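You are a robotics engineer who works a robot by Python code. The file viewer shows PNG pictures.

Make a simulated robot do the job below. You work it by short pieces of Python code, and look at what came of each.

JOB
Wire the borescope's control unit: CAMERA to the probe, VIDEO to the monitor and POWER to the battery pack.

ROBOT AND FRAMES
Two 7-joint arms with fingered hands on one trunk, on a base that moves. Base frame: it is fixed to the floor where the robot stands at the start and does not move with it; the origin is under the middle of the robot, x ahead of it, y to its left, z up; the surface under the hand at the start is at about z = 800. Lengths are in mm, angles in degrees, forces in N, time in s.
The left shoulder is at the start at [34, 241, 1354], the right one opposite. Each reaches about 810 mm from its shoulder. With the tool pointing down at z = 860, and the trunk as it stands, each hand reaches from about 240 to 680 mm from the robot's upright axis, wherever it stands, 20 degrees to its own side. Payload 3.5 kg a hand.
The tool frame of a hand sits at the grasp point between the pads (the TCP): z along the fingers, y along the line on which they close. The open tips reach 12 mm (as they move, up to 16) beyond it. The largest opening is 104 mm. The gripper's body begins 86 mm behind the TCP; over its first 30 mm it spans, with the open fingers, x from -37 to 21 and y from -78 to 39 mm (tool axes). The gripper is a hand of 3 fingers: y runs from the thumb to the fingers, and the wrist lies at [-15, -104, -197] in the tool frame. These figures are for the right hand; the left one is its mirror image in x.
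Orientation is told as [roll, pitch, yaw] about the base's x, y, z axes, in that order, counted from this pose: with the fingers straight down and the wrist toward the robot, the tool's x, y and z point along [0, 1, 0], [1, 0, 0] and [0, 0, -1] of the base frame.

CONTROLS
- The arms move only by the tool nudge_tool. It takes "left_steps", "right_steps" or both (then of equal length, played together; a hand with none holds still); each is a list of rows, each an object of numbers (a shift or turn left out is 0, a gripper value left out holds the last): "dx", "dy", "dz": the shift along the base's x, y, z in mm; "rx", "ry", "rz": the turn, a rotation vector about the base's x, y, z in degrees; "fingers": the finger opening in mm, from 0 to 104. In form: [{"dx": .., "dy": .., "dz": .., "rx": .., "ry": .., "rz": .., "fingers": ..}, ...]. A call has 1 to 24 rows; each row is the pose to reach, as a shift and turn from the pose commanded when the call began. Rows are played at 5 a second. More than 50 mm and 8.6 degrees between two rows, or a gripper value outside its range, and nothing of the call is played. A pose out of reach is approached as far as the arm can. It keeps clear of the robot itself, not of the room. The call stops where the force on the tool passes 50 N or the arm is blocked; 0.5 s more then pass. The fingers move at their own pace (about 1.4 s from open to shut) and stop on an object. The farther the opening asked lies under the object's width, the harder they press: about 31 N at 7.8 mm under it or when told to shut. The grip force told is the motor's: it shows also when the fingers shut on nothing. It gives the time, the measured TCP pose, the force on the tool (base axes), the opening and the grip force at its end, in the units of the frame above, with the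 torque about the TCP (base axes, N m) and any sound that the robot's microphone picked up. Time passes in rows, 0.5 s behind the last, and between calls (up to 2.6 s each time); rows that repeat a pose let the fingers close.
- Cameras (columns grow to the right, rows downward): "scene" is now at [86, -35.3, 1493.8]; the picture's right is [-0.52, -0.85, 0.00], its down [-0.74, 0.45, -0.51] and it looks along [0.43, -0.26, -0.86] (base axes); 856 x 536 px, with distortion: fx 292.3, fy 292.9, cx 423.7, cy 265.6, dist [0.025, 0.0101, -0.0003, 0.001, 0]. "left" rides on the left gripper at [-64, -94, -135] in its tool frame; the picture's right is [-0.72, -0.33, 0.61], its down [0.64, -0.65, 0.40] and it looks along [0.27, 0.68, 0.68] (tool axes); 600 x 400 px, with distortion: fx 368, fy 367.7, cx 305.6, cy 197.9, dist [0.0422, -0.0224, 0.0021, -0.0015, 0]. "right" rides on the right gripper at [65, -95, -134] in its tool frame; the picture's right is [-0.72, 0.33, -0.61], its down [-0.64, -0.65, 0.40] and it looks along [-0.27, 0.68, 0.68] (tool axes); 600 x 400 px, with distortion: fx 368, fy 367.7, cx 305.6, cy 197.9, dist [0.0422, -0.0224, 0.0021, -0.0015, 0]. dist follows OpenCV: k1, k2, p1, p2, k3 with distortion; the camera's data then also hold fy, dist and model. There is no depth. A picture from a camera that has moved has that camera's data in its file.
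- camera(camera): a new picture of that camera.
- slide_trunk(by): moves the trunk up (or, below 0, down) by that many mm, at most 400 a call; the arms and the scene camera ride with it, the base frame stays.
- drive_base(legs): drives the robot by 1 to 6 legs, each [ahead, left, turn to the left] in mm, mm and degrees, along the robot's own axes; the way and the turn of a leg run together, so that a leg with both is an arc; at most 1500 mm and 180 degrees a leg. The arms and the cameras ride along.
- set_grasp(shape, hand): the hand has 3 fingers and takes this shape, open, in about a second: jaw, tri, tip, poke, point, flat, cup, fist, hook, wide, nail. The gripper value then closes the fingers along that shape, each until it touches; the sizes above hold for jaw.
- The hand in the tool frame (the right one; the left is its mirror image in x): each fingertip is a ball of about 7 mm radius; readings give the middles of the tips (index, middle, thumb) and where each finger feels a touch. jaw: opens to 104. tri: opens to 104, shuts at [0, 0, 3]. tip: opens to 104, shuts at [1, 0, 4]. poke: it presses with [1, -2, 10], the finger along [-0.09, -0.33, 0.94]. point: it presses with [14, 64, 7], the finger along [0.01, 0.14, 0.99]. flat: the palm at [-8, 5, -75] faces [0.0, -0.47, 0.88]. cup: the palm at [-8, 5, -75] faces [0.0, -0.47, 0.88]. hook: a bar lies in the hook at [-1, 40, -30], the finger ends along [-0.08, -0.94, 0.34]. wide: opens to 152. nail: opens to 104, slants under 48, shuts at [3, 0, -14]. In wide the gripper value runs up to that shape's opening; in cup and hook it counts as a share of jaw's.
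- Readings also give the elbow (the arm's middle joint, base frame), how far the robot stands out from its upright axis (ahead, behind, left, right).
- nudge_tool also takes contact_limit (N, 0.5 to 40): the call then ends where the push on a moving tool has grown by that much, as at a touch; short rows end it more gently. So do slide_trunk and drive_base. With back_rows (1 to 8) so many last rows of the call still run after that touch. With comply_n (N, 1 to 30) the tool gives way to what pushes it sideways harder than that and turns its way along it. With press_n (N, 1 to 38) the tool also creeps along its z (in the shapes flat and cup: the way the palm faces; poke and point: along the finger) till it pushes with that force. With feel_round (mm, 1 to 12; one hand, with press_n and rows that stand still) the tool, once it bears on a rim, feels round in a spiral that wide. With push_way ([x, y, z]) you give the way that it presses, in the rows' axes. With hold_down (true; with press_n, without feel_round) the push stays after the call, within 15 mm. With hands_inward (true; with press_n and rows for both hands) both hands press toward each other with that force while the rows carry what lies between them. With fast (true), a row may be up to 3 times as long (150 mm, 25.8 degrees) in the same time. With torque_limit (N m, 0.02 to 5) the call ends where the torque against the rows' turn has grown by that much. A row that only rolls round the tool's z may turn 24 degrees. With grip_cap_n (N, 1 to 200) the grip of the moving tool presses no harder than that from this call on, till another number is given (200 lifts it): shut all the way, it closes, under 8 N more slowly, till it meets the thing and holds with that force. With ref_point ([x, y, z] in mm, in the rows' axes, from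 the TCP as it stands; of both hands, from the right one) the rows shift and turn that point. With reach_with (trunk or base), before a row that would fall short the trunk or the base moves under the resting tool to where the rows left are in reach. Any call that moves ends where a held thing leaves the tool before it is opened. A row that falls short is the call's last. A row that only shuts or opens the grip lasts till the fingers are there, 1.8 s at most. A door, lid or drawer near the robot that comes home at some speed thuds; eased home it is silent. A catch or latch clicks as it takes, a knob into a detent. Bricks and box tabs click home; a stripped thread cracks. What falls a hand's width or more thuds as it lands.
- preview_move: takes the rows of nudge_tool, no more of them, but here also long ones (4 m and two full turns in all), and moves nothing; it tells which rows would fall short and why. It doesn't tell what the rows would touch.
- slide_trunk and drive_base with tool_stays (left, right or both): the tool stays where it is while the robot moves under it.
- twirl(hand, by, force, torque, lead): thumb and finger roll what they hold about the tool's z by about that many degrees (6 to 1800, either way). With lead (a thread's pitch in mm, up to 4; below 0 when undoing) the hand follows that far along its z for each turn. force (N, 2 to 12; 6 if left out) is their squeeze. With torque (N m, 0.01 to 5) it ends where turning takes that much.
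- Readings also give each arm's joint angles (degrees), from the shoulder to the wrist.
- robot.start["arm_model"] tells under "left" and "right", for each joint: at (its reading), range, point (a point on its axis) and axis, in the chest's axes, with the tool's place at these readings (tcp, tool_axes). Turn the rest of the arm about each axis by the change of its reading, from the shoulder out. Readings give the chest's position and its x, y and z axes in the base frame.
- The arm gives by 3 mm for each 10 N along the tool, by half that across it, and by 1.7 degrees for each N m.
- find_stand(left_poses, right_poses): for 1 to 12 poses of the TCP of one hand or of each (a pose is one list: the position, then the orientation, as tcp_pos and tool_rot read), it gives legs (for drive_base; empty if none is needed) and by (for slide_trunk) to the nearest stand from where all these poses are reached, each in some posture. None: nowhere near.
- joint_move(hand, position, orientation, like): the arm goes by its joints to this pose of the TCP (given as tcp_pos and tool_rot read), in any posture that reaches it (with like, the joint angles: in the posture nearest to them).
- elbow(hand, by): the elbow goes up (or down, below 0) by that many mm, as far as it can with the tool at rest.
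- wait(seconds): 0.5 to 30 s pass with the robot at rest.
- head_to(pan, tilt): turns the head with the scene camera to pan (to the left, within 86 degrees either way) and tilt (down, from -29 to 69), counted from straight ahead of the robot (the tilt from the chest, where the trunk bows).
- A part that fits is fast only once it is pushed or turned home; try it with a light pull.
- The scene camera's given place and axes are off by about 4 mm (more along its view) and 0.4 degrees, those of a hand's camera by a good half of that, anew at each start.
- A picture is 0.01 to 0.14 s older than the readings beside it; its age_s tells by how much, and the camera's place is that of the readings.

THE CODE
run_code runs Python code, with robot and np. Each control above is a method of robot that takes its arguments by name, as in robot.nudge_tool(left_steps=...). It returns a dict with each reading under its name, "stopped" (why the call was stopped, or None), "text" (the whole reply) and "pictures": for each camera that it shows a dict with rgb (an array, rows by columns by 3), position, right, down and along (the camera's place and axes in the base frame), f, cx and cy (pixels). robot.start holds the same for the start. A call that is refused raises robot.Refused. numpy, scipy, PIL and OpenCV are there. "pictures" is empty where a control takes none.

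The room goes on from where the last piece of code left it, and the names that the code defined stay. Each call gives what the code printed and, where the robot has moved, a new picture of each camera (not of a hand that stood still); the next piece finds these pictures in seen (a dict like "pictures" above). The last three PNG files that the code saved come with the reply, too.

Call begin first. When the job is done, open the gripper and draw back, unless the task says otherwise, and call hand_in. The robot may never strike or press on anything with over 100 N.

Request:
begin()

```text
The code runs in /workdir/runs/start0.
t: 0.0
left_tcp_pos: [405.3, 54.2, 1060.2]
left_tool_rot: [-0.1, 0.0, 0.0]
left_wrist_force: [0.3, -0.3, 0.3]
left_moment: [-0.01, 0.0, -0.02]
left_width: 103.5
left_gripper_force: 0.0
left_shape: jaw
left_fingertips: [[-5.7, 57.9, 2.3], [10.9, 59.0, 4.6], [0.3, -58.0, 2.4]]
left_joint angles: [22.1, 1.2, -38.7, 122.0, -10.2, -107.5, 34.5]
left_elbow: [157.0, 229.6, 1078.3]
right_tcp_pos: [322.4, -359.4, 1081.2]
right_tool_rot: [0.0, 0.0, 0.1]
right_wrist_force: [0.9, 0.8, -0.3]
right_moment: [-0.02, 0.01, 0.0]
right_width: 103.3
right_gripper_force: 0.0
right_shape: jaw
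right_fingertips: [[6.1, 57.5, 2.0], [-11.7, 58.6, 4.5], [-0.5, -59.0, 1.4]]
right_joint angles: [-26.8, 54.8, 25.9, 143.0, 45.7, -77.3, 30.8]
right_elbow: [-23.9, -494.0, 1195.3]
trunk travel left (down, up): [-449.0, 305.0]
robot x, y, heading: [0.4, -1.4, -0.3]
stands out: [482.0, 240.0, 306.0, 571.0]
chest position: [13.8, -0.5, 1355.3]
chest axes: [[0.9992, 0.0, -0.0392], [0.0, 1.0, 0.0], [0.0392, 0.0, 0.9992]]
head pan, tilt: [-31.4, 59.6]
at 0 s; pictures: scene, right, left
```

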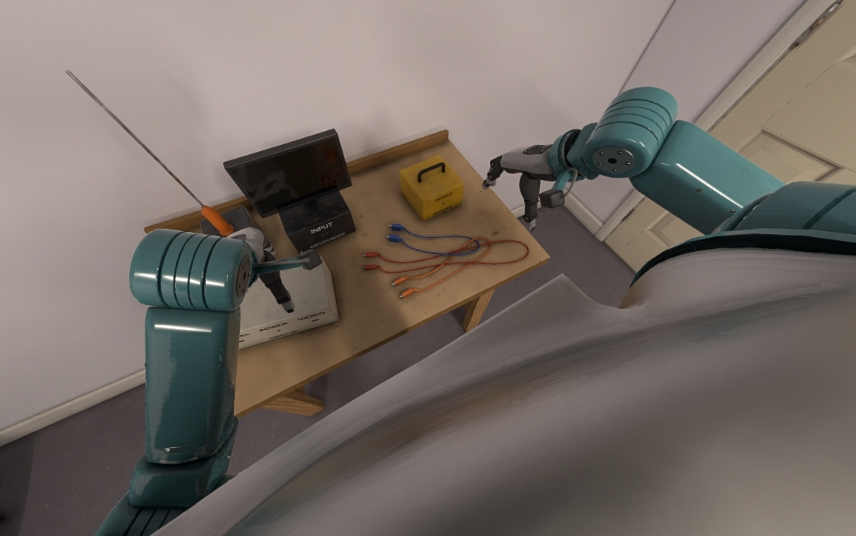

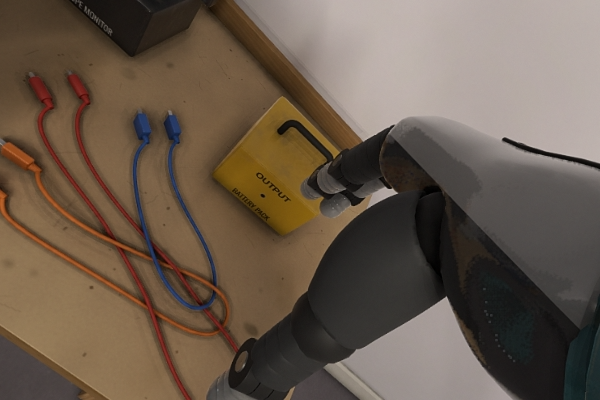

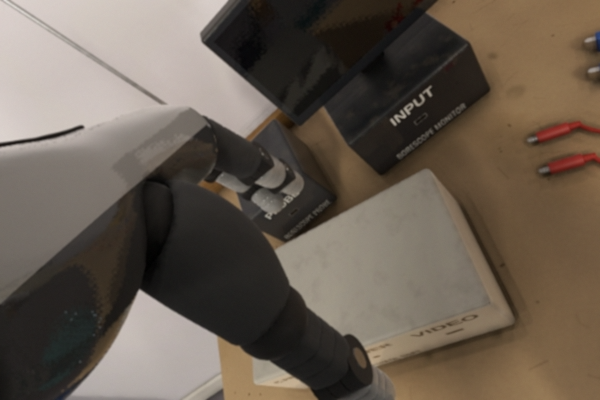

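```python
import numpy as np, cv2, json, os
from PIL import Image
print(os.getcwd())
st=robot.start
for k,v in st.items():
    if k not in('pictures','text'): print(k, v)
for n,p in st['pictures'].items():
    print(n,{k:(v if k!='rgb' else v.shape) for k,v in p.items()})
def crop(p,box,s=4,name='c.png'):
    im=Image.fromarray(p['rgb']).crop(box)
    im=im.resize((im.width*s,im.height*s),Image.LANCZOS); im.save(name)
crop(st['pictures']['scene'],(200,110,560,380),4,'a.png')
crop(st['pictures']['right'],(0,0,360,400),3,'b.png')
crop(st['pictures']['left'],(200,0,600,400),3,'c.png')
```

```text
/workdir/runs/start0
stopped None
t 0.0
left_tcp_pos [405.3, 54.2, 1060.2]
left_tool_rot [-0.1, 0.0, 0.0]
left_wrist_force [0.3, -0.3, 0.3]
left_moment [-0.01, 0.0, -0.02]
left_width 103.5
left_gripper_force 0.0
left_shape jaw
left_fingertips [[-5.7, 57.9, 2.3], [10.9, 59.0, 4.6], [0.3, -58.0, 2.4]]
left_joint angles [22.1, 1.2, -38.7, 122.0, -10.2, -107.5, 34.5]
left_elbow [157.0, 229.6, 1078.3]
right_tcp_pos [322.4, -359.4, 1081.2]
right_tool_rot [0.0, 0.0, 0.1]
right_wrist_force [0.9, 0.8, -0.3]
right_moment [-0.02, 0.01, 0.0]
right_width 103.3
right_gripper_force 0.0
right_shape jaw
right_fingertips [[6.1, 57.5, 2.0], [-11.7, 58.6, 4.5], [-0.5, -59.0, 1.4]]
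right_joint angles [-26.8, 54.8, 25.9, 143.0, 45.7, -77.3, 30.8]
right_elbow [-23.9, -494.0, 1195.3]
trunk travel left (down, up) [-449.0, 305.0]
robot x, y, heading [0.4, -1.4, -0.3]
stands out [482.0, 240.0, 306.0, 571.0]
chest position [13.8, -0.5, 1355.3]
chest axes [[0.9992, 0.0, -0.0392], [0.0, 1.0, 0.0], [0.0392, 0.0, 0.9992]]
head pan, tilt [-31.4, 59.6]
arm_model {'left': {'at': [22.12, 1.15, -38.66, 121.98, -10.2, -107.52, 34.52], 'range': [[-66.0, 170.0], [-23.0, 147.0], [-147.0, 147.0], [2.0, 144.0], [-164.0, 164.0], [-115.0, 115.0], [-172.0, 172.0]], 'point': [[20.0, 173.5, 0.0], [20.0, 240.5, 0.0], [54.1, 242.3, -83.8], [154.5, 228.6, -271.2], [212.0, 171.5, -224.5], [291.1, 69.2, -86.2], [325.9, 69.2, -128.8]], 'axis': [[0.0, -1.0, 0.0], [0.9264, 0.0, 0.3765], [-0.3764, -0.0201, 0.9262], [-0.5728, -0.7807, -0.2497], [-0.4182, 0.5404, -0.7301], [-0.439, -0.8239, -0.3584], [-0.6324, 0.0, 0.7746]], 'slides': [False, False, False, False, False, False, False], 'tcp': [403.2, 54.1, -279.3], 'tool_axes': [[0.0, 1.0, 0.0], [0.9992, 0.0, 0.0389], [0.0389, 0.0, -0.9992]]}, 'right': {'at': [-26.76, 54.79, 25.89, 142.99, 45.69, -77.27, 30.84], 'range': [[-66.0, 170.0], [-23.0, 147.0], [-147.0, 147.0], [2.0, 144.0], [-164.0, 164.0], [-115.0, 115.0], [-172.0, 172.0]], 'point': [[20.0, -173.5, 0.0], [20.0, -240.5, 0.0], [-3.5, -314.5, -46.6], [-30.6, -494.2, -157.7], [57.2, -469.5, -136.7], [206.3, -374.6, -68.7], [241.1, -374.6, -111.3]], 'axis': [[0.0, -1.0, 0.0], [-0.8929, 0.0, 0.4503], [-0.2596, -0.8171, -0.5148], [-0.0588, -0.5187, 0.8529], [0.7875, 0.501, 0.3589], [0.3979, -0.8581, 0.3246], [0.6326, 0.0004, -0.7745]], 'slides': [False, False, False, False, False, False, False], 'tcp': [318.3, -359.5, -261.7], 'tool_axes': [[-0.001, 1.0, -0.0003], [0.9992, 0.001, 0.0391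], [0.0391, -0.0003, -0.9992]]}}
scene {'position': array([  86. ,  -35.3, 1493.8]), 'right': array([-0.5209, -0.8536,  0.    ]), 'down': array([-0.7359,  0.4491, -0.5068]), 'along': array([ 0.4326, -0.264 , -0.8621]), 'f': 292.3, 'cx': 423.7, 'cy': 265.6, 'fy': 292.9, 'dist': array([ 0.025 ,  0.0101, -0.0003,  0.001 ,  0.    ]), 'model': 'radial', 'age_s': 0.052, 'rgb': (536, 856, 3)}
right {'position': array([ 225.4, -294.7, 1214.9]), 'right': array([ 0.3269, -0.7183,  0.6142]), 'down': array([-0.6516, -0.6421, -0.404 ]), 'along': array([ 0.6844, -0.2682, -0.6779]), 'f': 368.0, 'cx': 305.6, 'cy': 197.9, 'fy': 367.7, 'dist': array([ 0.0422, -0.0224,  0.0021, -0.0015,  0.    ]), 'model': 'radial', 'age_s': 0.025, 'rgb': (400, 600, 3)}
left {'position': array([ 311. ,  -12.7, 1194.3]), 'right': array([-0.3275, -0.7184, -0.6136]), 'down': array([-0.6536,  0.6412, -0.402 ]), 'along': array([ 0.6824,  0.2694, -0.6796]), 'f': 368.0, 'cx': 305.6, 'cy': 197.9, 'fy': 367.7, 'dist': array([ 0.0422, -0.0224,  0.0021, -0.0015,  0.    ]), 'model': 'radial', 'age_s': 0.044, 'rgb': (400, 600, 3)}
at 0 s; pictures: a.png, b.png, c.png
```

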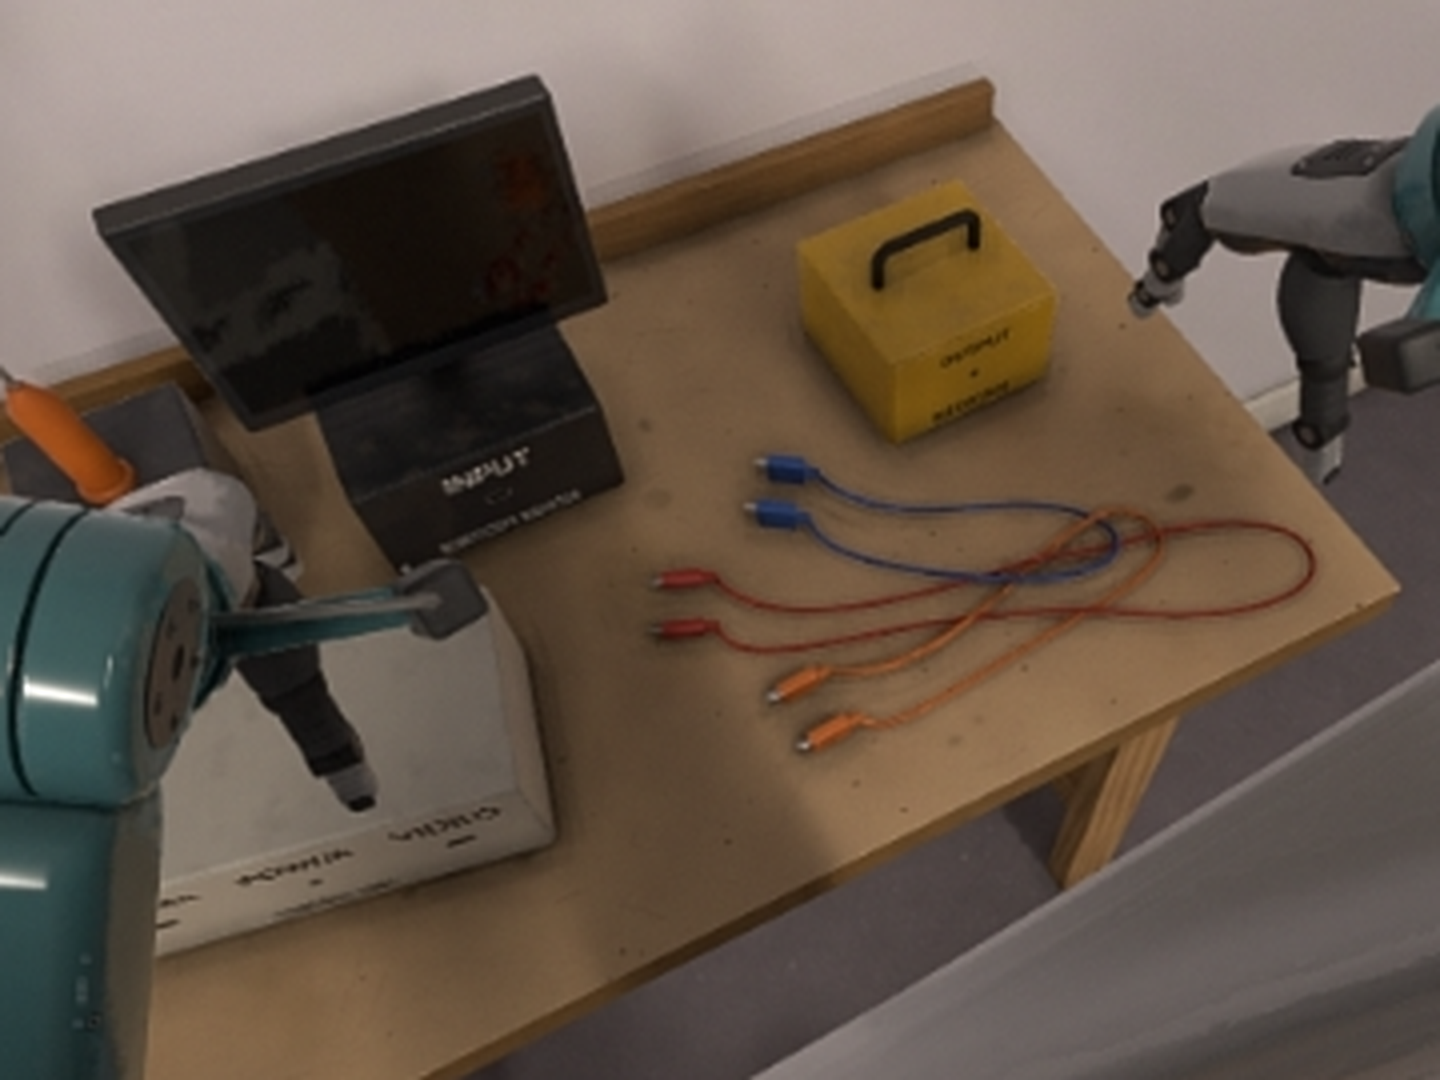

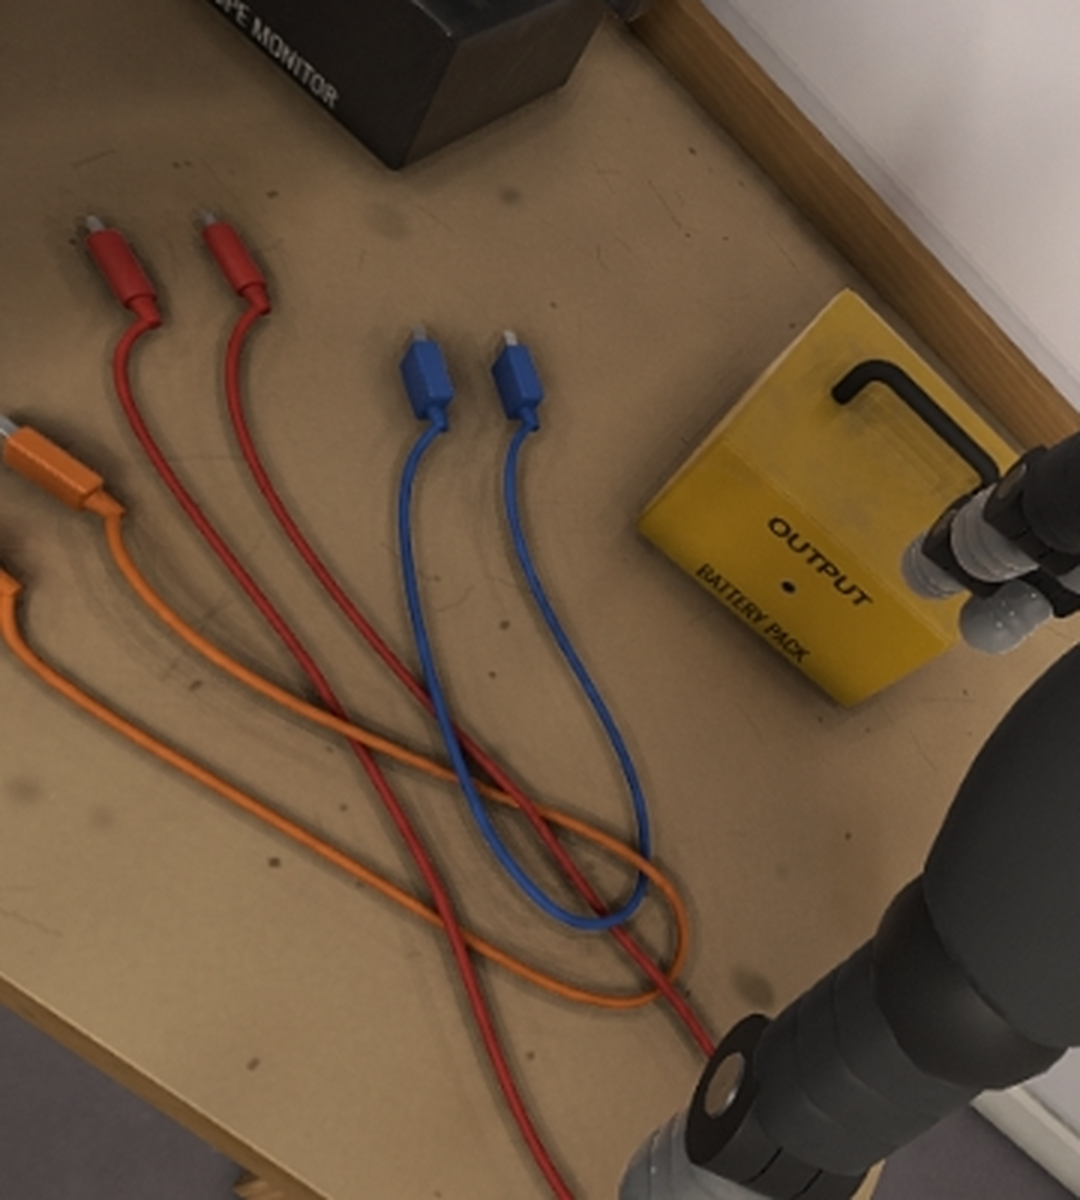

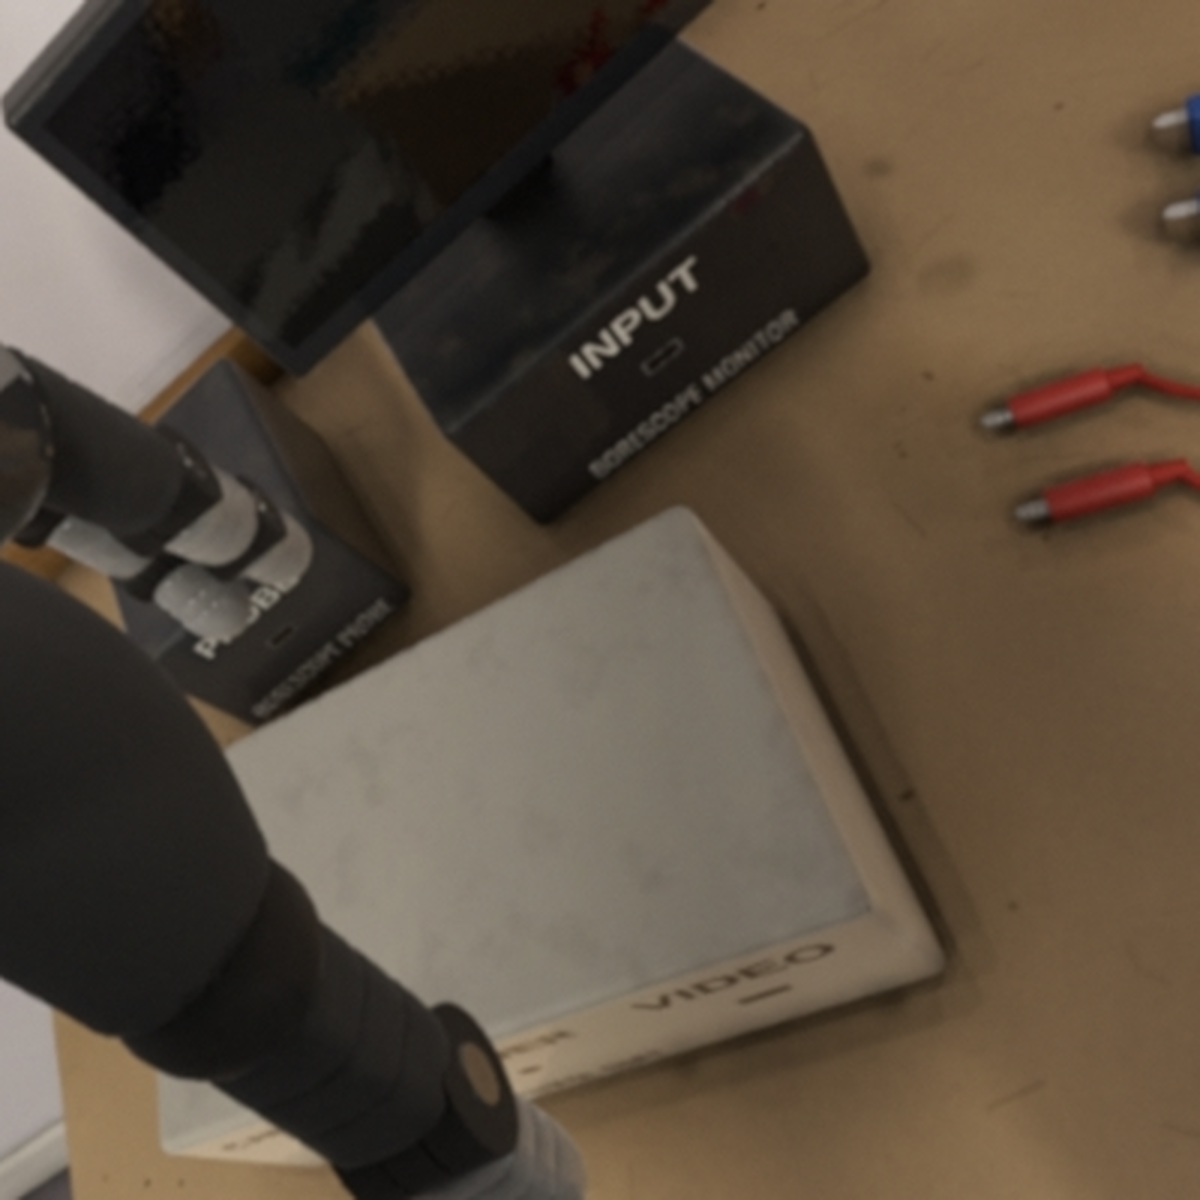

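```python
from scipy.spatial.transform import Rotation as Rot
from PIL import ImageDraw
np.set_printoptions(precision=2,suppress=True,linewidth=160)
def camK(p):
    K=np.array([[p['f'],0,p['cx']],[0,p.get('fy',p['f']),p['cy']],[0,0,1.]])
    R=np.array([p['right'],p['down'],p['along']],float)
    u,s,vt=np.linalg.svd(R); R=u@vt
    return K,np.array(p['dist'],float),R,np.array(p['position'],float)
def ray(p,uv):
    K,d,R,c=camK(p)
    n=cv2.undistortPointsIter(np.array([[uv]],float),K,d,None,None,(3,50,1e-9))[0,0]
    v=R.T@np.array([n[0],n[1],1.]); return c,v/np.linalg.norm(v)
def proj(p,X):
    K,d,R,c=camK(p)
    X=np.atleast_2d(np.array(X,float))
    Y=(X-c)@R.T
    z=np.where(Y[:,2]>1e-3,Y[:,2],1e-3)
    x=Y[:,0]/z;y=Y[:,1]/z;r2=x*x+y*y
    r2c=np.minimum(r2,3.0)
    f=1+d[0]*r2c+d[1]*r2c**2
    xd=x*f+2*d[2]*x*y+d[3]*(r2+2*x*x); yd=y*f+d[2]*(r2+2*y*y)+2*d[3]*x*y
    return np.stack([K[0,0]*xd+K[0,2],K[1,1]*yd+K[1,2]],1)
def hitz(p,uv,z):
    c,v=ray(p,uv); return c+v*(z-c[2])/v[2]
def hitplane(p,uv,P,n):
    c,v=ray(p,uv); return c+v*np.dot(np.array(P)-c,n)/np.dot(v,n)
def tri(obs):
    A=np.zeros((3,3));b=np.zeros(3);rs=[]
    for p,uv in obs:
        c,v=ray(p,uv);M=np.eye(3)-np.outer(v,v);A+=M;b+=M@c;rs.append((c,M))
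    X=np.linalg.solve(A,b)
    return X,[round(float(np.linalg.norm(M@(X-c))),2) for c,M in rs]
def warp(p,O,U,V,w,h,s):
    # picture of plane: pixel (i,j) -> O+U*i/s+V*j/s
    i,j=np.meshgrid(np.arange(int(w*s)),np.arange(int(h*s)))
    X=np.array(O,float)+i.reshape(-1,1)/s*np.array(U,float)+j.reshape(-1,1)/s*np.array(V,float)
    uv=proj(p,X).reshape(i.shape+(2,)).astype(np.float32)
    return cv2.remap(p['rgb'],uv[...,0],uv[...,1],cv2.INTER_CUBIC)
def top(p,z,x0,x1,y0,y1,s,name,grid=50):
    im=Image.fromarray(warp(p,[x1,y1,z],[0,-1,0],[-1,0,0],y1-y0,x1-x0,s))
    d=ImageDraw.Draw(im)
    for x in range(int(np.ceil(x0/grid)*grid),int(x1)+1,grid):
        d.line([(0,(x1-x)*s),(12,(x1-x)*s)],fill=(0,255,0)); d.text((14,(x1-x)*s-5),str(x),fill=(0,255,0))
        for y in range(int(np.ceil(y0/grid)*grid),int(y1)+1,grid):
            a,b=(y1-y)*s,(x1-x)*s; d.line([(a-3,b),(a+3,b)],fill=(0,255,0)); d.line([(a,b-3),(a,b+3)],fill=(0,255,0))
    for y in range(int(np.ceil(y0/grid)*grid),int(y1)+1,grid):
        d.text(((y1-y)*s-8,2),str(y),fill=(0,255,0))
    im.save(name); return im
def crop(p,box,s=4,name='c.png',gamma=1.0,step=None):
    a=p['rgb']
    if gamma!=1: a=(255*(a/255.)**gamma).astype(np.uint8)
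    x0,y0,x1,y1=box
    M=np.array([[1/s,0,x0],[0,1/s,y0]],float)
    o=cv2.warpAffine(a,M,(int((x1-x0)*s),int((y1-y0)*s)),flags=cv2.INTER_CUBIC|cv2.WARP_INVERSE_MAP)
    im=Image.fromarray(o)
    if name: im.save(name)
    return im
P0=st['pictures']
print(tri([(P0['scene'],(200+898/4,110+443/4)),(P0['right'],(640/3,522/3))]))
print(tri([(P0['scene'],(200+622/4,110+482/4)),(P0['right'],(397/3,168/3)),(P0['left'],(200+868/3,268/3))]))
top(P0['scene'],800,150,750,-500,400,1.6,'a.png')
top(P0['right'],800,200,650,-480,0,2.5,'b.png')
```

```text
(array([ 544.17, -318.75,  824.57]), [4.81, 4.81])
(array([ 631.94, -136.23,  803.14]), [5.82, 6.44, 0.72])
at 0 s; pictures: a.png, b.png
```

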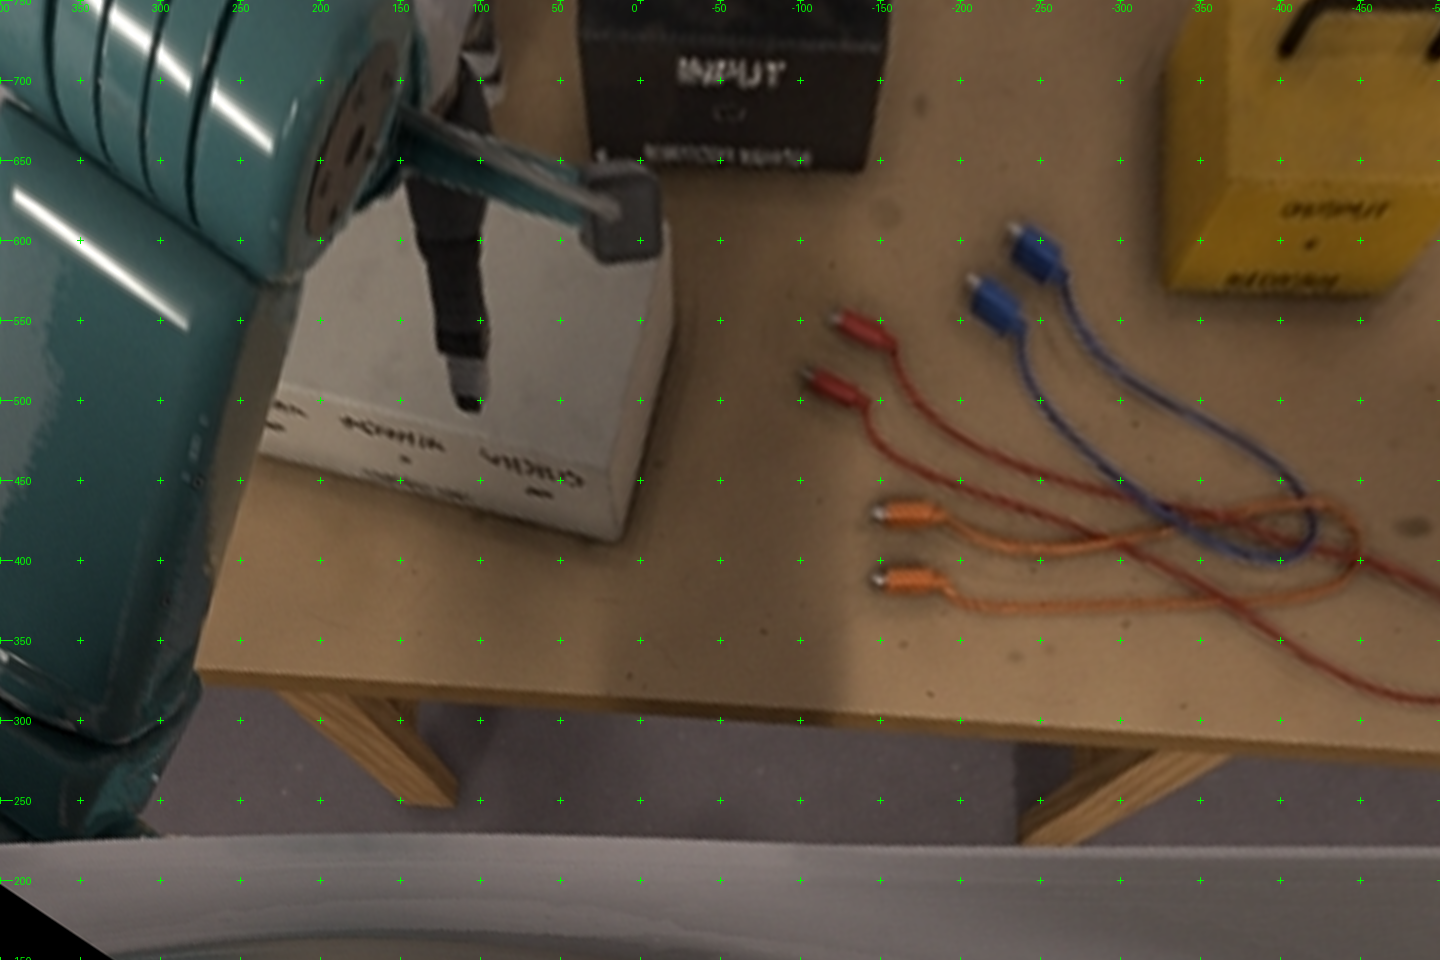

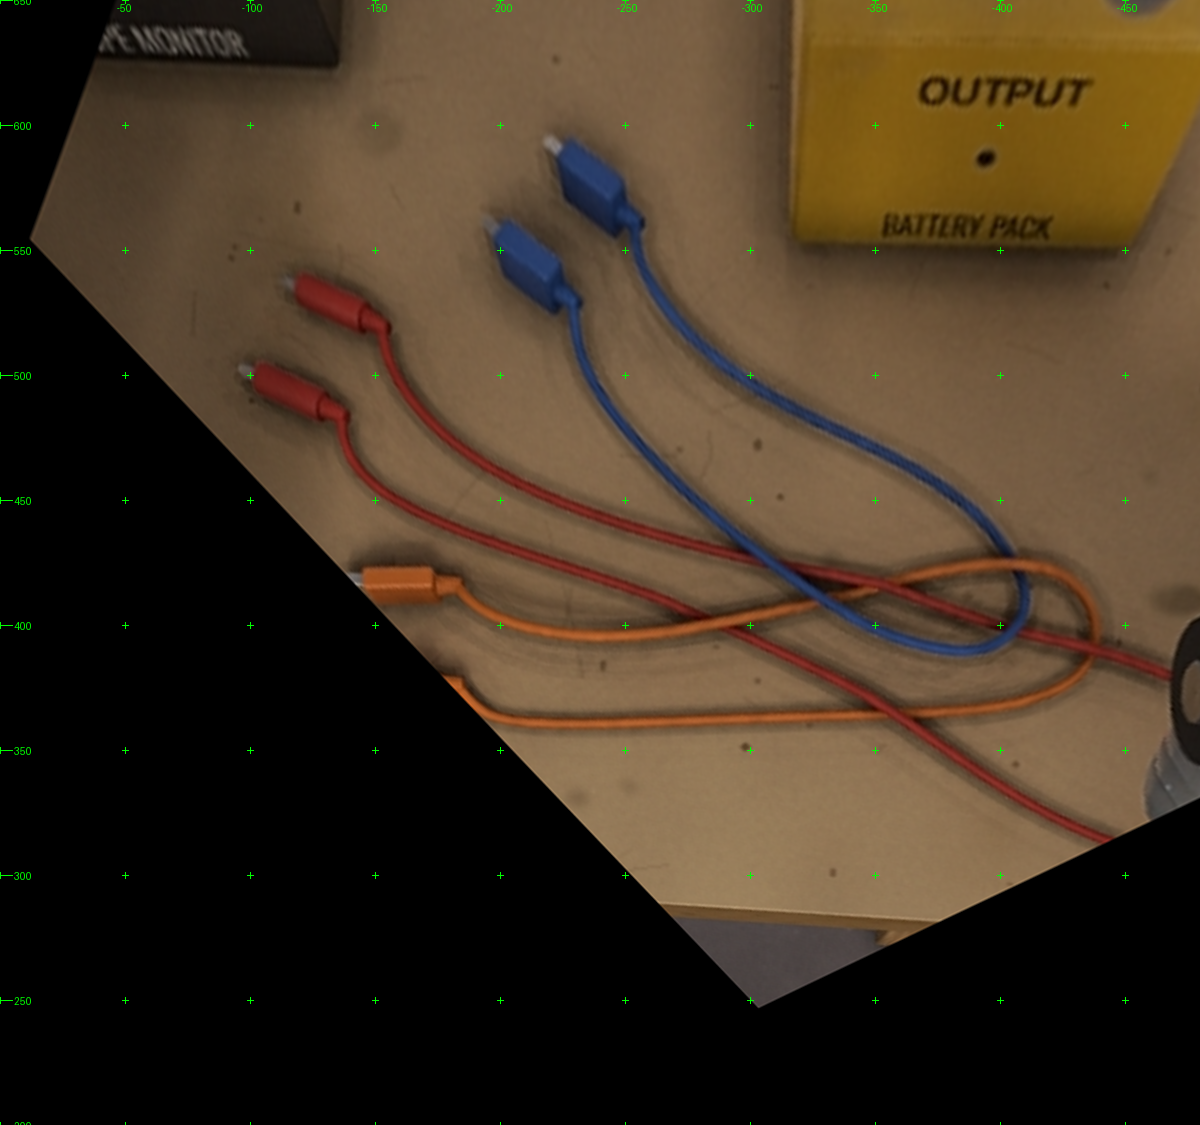

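```python
R0=np.array([[0,1,0],[1,0,0],[0,0,-1.]]).T
def Rof(rpy): return Rot.from_euler('xyz',rpy,degrees=True).as_matrix()@R0
def rpyof(R): return Rot.from_matrix(R@R0.T).as_euler('xyz',degrees=True)
S=dict(st); LOG=[]
def upd(r):
    global S
    S.update({k:v for k,v in r.items() if k!='pictures'}); LOG.append({k:v for k,v in r.items() if k!='pictures'}); return r
def pose(h): return np.array(S[h+'_tcp_pos'],float),Rof(S[h+'_tool_rot'])
def show(h,r=None):
    r=r or S
    print(h,'t',r.get('t'),'pos',r[h+'_tcp_pos'],'rot',r[h+'_tool_rot'],'F',r[h+'_wrist_force'],'M',r[h+'_moment'],'w',r[h+'_width'],'g',r[h+'_gripper_force'],'stop',r.get('stopped'))
def mkrows(d,rv,step=35,astep=7,fingers=None,n=None):
    n=n or max(1,int(np.ceil(max(np.linalg.norm(d)/step,np.linalg.norm(rv)/astep))))
    rows=[]
    for i in range(1,n+1):
        f=i/n; r=dict(dx=float(d[0]*f),dy=float(d[1]*f),dz=float(d[2]*f),rx=float(rv[0]*f),ry=float(rv[1]*f),rz=float(rv[2]*f))
        if fingers is not None: r['fingers']=float(fingers)
        rows.append(r)
    return rows
def delta(h,pos,rot):
    p,R=pose(h)
    d=np.zeros(3) if pos is None else np.array(pos,float)-p
    if rot is None: rv=np.zeros(3)
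    else:
        Rt=np.array(rot,float); Rt=Rof(Rt) if Rt.ndim==1 else Rt
        rv=Rot.from_matrix(Rt@R.T).as_rotvec(degrees=True)
    return d,rv
def move(h,d,rv=(0,0,0),step=35,astep=7,fingers=None,quiet=False,**kw):
    d=np.array(d,float);rv=np.array(rv,float)
    n=max(1,int(np.ceil(max(np.linalg.norm(d)/step,np.linalg.norm(rv)/astep))))
    k=int(np.ceil(n/24))
    for i in range(k):
        r=upd(robot.nudge_tool(**{h+'_steps':mkrows(d/k,rv/k,step,astep,fingers)},**kw))
        if r['stopped']: break
    if not quiet: show(h,r)
    return r
def goto(h,pos=None,rot=None,**kw):
    d,rv=delta(h,pos,rot); return move(h,d,rv,**kw)
def prev(h,pos=None,rot=None):
    d,rv=delta(h,pos,rot)
    r=robot.preview_move(**{h+'_steps':mkrows(d,rv,n=12)}); print(r['text']); return r
PIC={}
def snap(cam,key=None):
    r=robot.camera(camera=cam); p=r['pictures'][cam]
    if 'left_tcp_pos' in r: upd(r)
    p['state']=dict(S)
    if key: PIC[key]=p
    return p
r=goto('left',[380,330,1080],[0,0,0])
print(r['text'])
r=upd(robot.head_to(pan=0,tilt=52)); print(r['text'])
p=snap('scene','s1')
crop(p,(230,100,680,400),3,'a.png')
```

```text
left t 2.1 pos [380.9, 329.0, 1080.6] rot [-0.2, 0.0, -0.1] F [-0.6, -0.2, 0.2] M [0.0, -0.01, -0.02] w 103.5 g 0.2 stop None
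t: 2.1
left_tcp_pos: [380.9, 329.0, 1080.6]
left_tool_rot: [-0.2, 0.0, -0.1]
left_wrist_force: [-0.6, -0.2, 0.2]
left_moment: [0.0, -0.01, -0.02]
left_width: 103.5
left_gripper_force: 0.2
left_shape: jaw
left_fingertips: [[-5.7, 57.9, 2.3], [10.9, 59.0, 4.6], [0.3, -58.0, 2.4]]
left_joint angles: [1.9, 38.1, 8.4, 135.4, 35.3, -94.2, 21.1]
left_elbow: [61.7, 430.9, 1115.9]
right_tcp_pos: [322.4, -359.5, 1081.0]
right_tool_rot: [0.0, 0.0, 0.0]
right_wrist_force: [0.9, 0.7, -0.6]
right_moment: [-0.01, 0.03, 0.02]
right_width: 103.3
right_gripper_force: 0.0
right_shape: jaw
right_fingertips: [[6.1, 57.5, 2.0], [-11.7, 58.6, 4.5], [-0.5, -59.0, 1.4]]
right_joint angles: [-26.8, 54.8, 25.9, 143.0, 45.7, -77.3, 30.8]
right_elbow: [-23.9, -494.0, 1195.3]
left joints allow a turn about the tool's z of: [220.0, -40.0]
trunk travel left (down, up): [-449.0, 305.0]
robot x, y, heading: [0.4, -1.4, -0.3]
stands out: [456.0, 240.0, 504.0, 572.0]
chest position: [13.9, -0.7, 1355.1]
chest axes: [[0.9992, 0.0, -0.0393], [0.0, 1.0, 0.0001], [0.0393, -0.0001, 0.9992]]
head pan, tilt: [-31.4, 59.6]
t: 3.5
left_tcp_pos: [380.5, 328.0, 1079.8]
left_tool_rot: [-0.1, 0.0, 0.0]
left_wrist_force: [0.2, -0.1, -0.3]
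left_moment: [0.01, 0.03, -0.03]
left_width: 103.5
left_gripper_force: 0.1
left_shape: jaw
left_fingertips: [[-5.7, 57.9, 2.3], [10.9, 59.0, 4.6], [0.3, -58.0, 2.4]]
left_joint angles: [2.2, 38.1, 8.1, 135.2, 35.1, -94.3, 21.2]
left_elbow: [65.9, 430.4, 1118.9]
right_tcp_pos: [322.4, -359.3, 1081.2]
right_tool_rot: [0.0, 0.0, 0.1]
right_wrist_force: [0.4, -0.3, -0.2]
right_moment: [-0.01, -0.01, 0.0]
right_width: 103.3
right_gripper_force: 0.2
right_shape: jaw
right_fingertips: [[6.1, 57.5, 2.0], [-11.7, 58.6, 4.5], [-0.5, -59.0, 1.4]]
right_joint angles: [-26.8, 54.8, 25.9, 143.0, 45.7, -77.3, 30.9]
right_elbow: [-23.9, -494.0, 1195.3]
trunk travel left (down, up): [-449.0, 305.0]
robot x, y, heading: [0.4, -1.4, -0.3]
stands out: [457.0, 240.0, 504.0, 571.0]
chest position: [13.8, -0.5, 1355.1]
chest axes: [[0.9992, 0.0, -0.0393], [0.0, 1.0, 0.0], [0.0393, 0.0, 0.9992]]
head pan, tilt: [-0.1, 52.0]
at 4 s; pictures: scene, left, a.png
```

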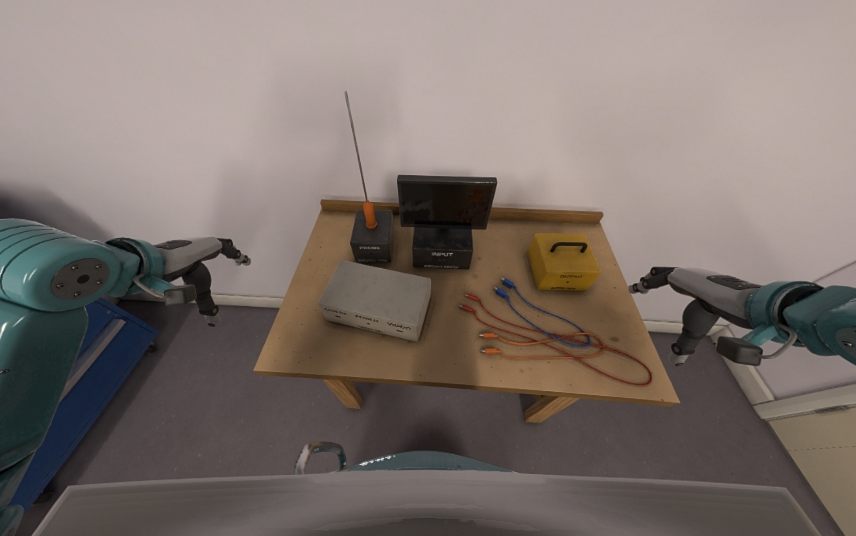

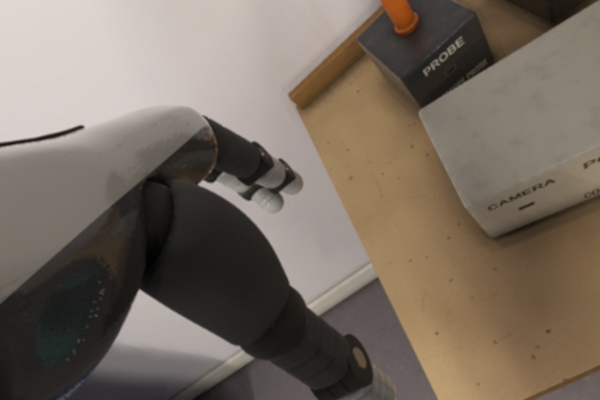

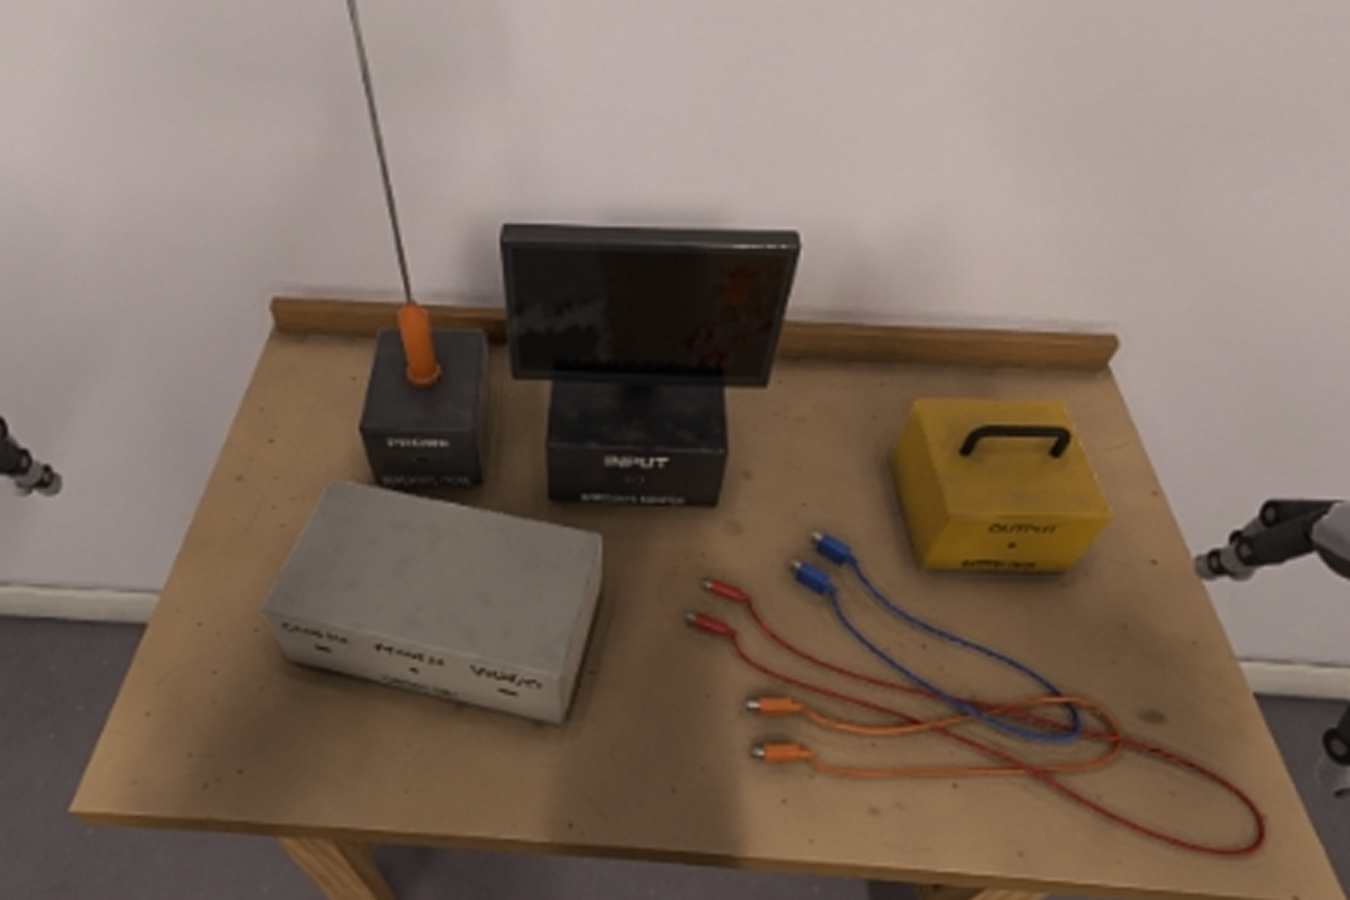

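```python
top(PIC['s1'],800,230,900,-620,420,1.4,'a.png')
print(prev('right',[430,-200,930],[0,0,0])['stopped'])
print(prev('right',[480,-100,900],[0,0,45])['stopped'])
```

```text
every row is in reach
right fingertips at the last pose, as now bent (base frame): [[488.0, -194.0, 927.0], [489.0, -211.0, 926.0], [371.0, -200.0, 928.0]]
None
every row is in reach
right fingertips at the last pose, as now bent (base frame): [[516.0, -55.0, 897.0], [529.0, -66.0, 896.0], [438.0, -142.0, 898.0]]
None
at 4 s; pictures: scene, a.png
```

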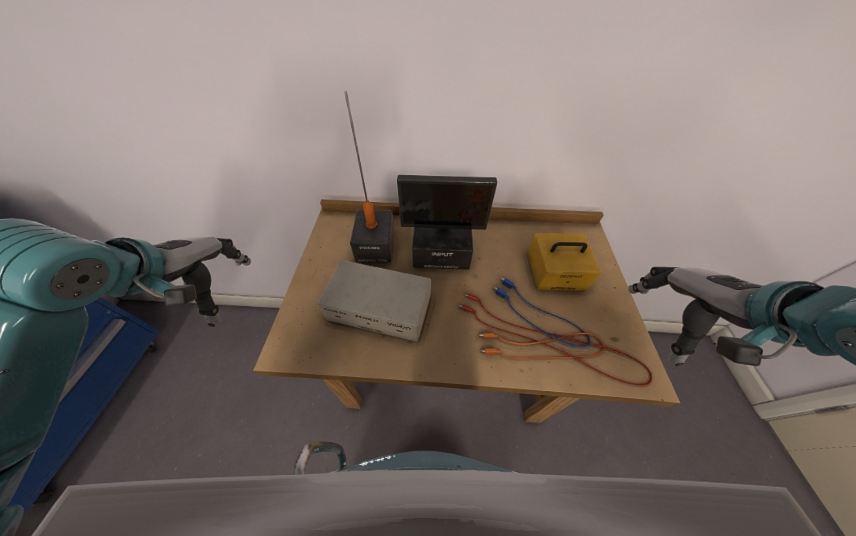

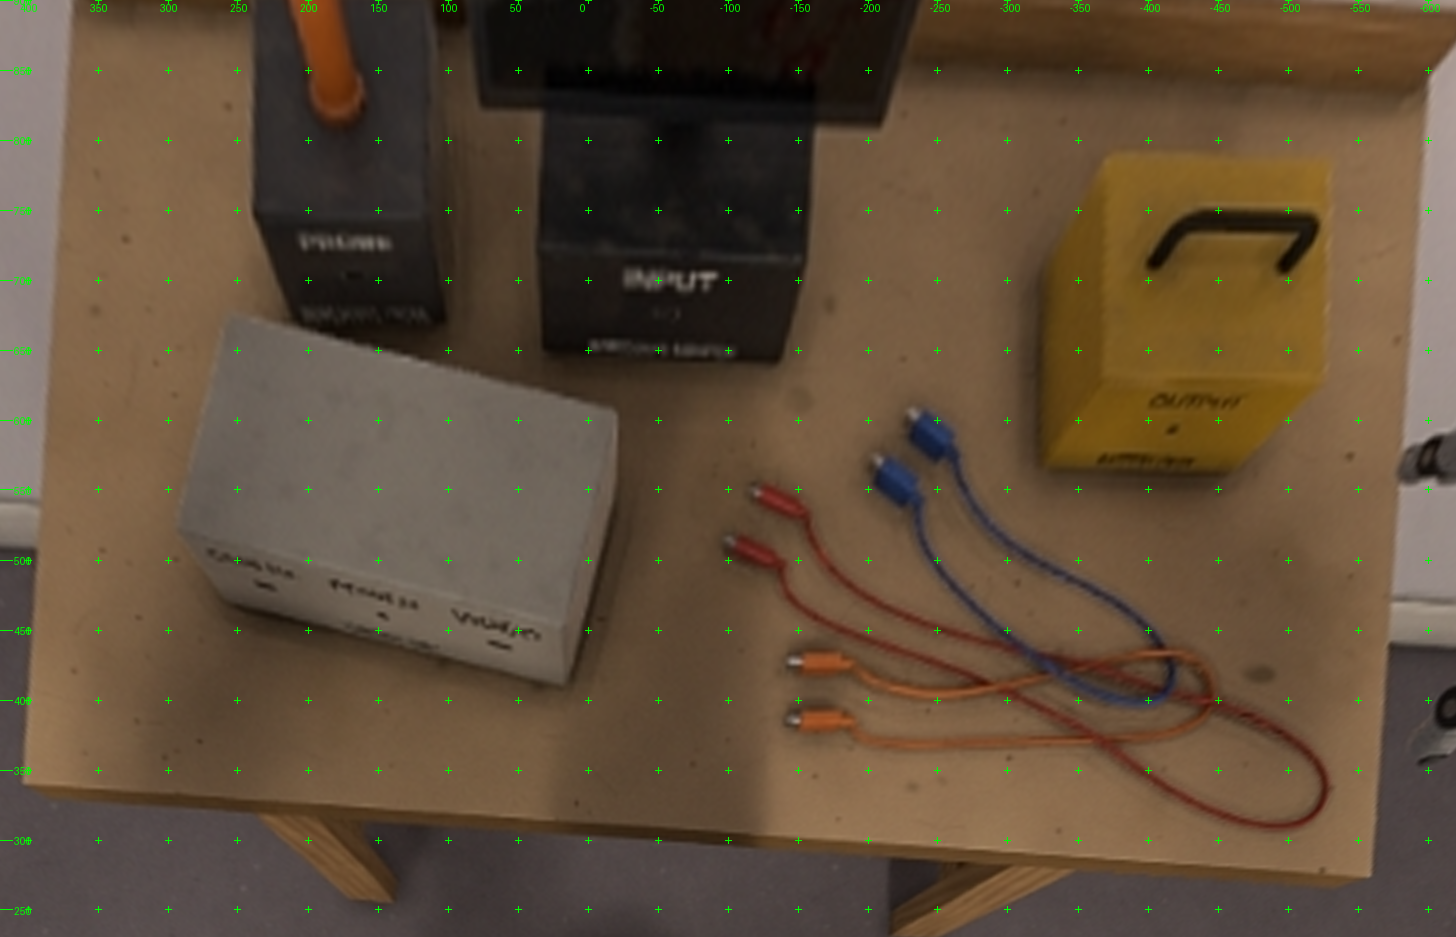

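```python
r=goto('right',[420,-260,1000],[0,0,0],fingers=30)
r=goto('right',[450,-260,870],[0,0,0],fingers=30)
upd(robot.wait(seconds=0.5))
p=snap('right','r1'); crop(p,(0,0,400,400),3,'a.png')
r=goto('right',[500,-300,870],[0,0,0])
upd(robot.wait(seconds=0.5))
p=snap('right','r2'); crop(p,(0,0,400,400),3,'b.png')
```

```text
right t 5.0 pos [417.3, -259.5, 998.9] rot [-0.1, 0.1, 0.0] F [-0.1, 0.5, 0.6] M [-0.01, 0.05, 0.02] w 31.3 g 0.1 stop None
right t 6.5 pos [452.1, -261.8, 872.4] rot [0.0, 0.0, 0.1] F [-0.1, -0.1, -0.2] M [0.01, 0.04, 0.0] w 29.3 g 0.1 stop None
right t 7.8 pos [500.5, -300.2, 870.2] rot [0.1, 0.1, 0.1] F [1.1, 0.8, -0.1] M [0.02, 0.01, 0.02] w 29.3 g 0.1 stop None
at 8 s; pictures: scene, right, a.png, b.png
```

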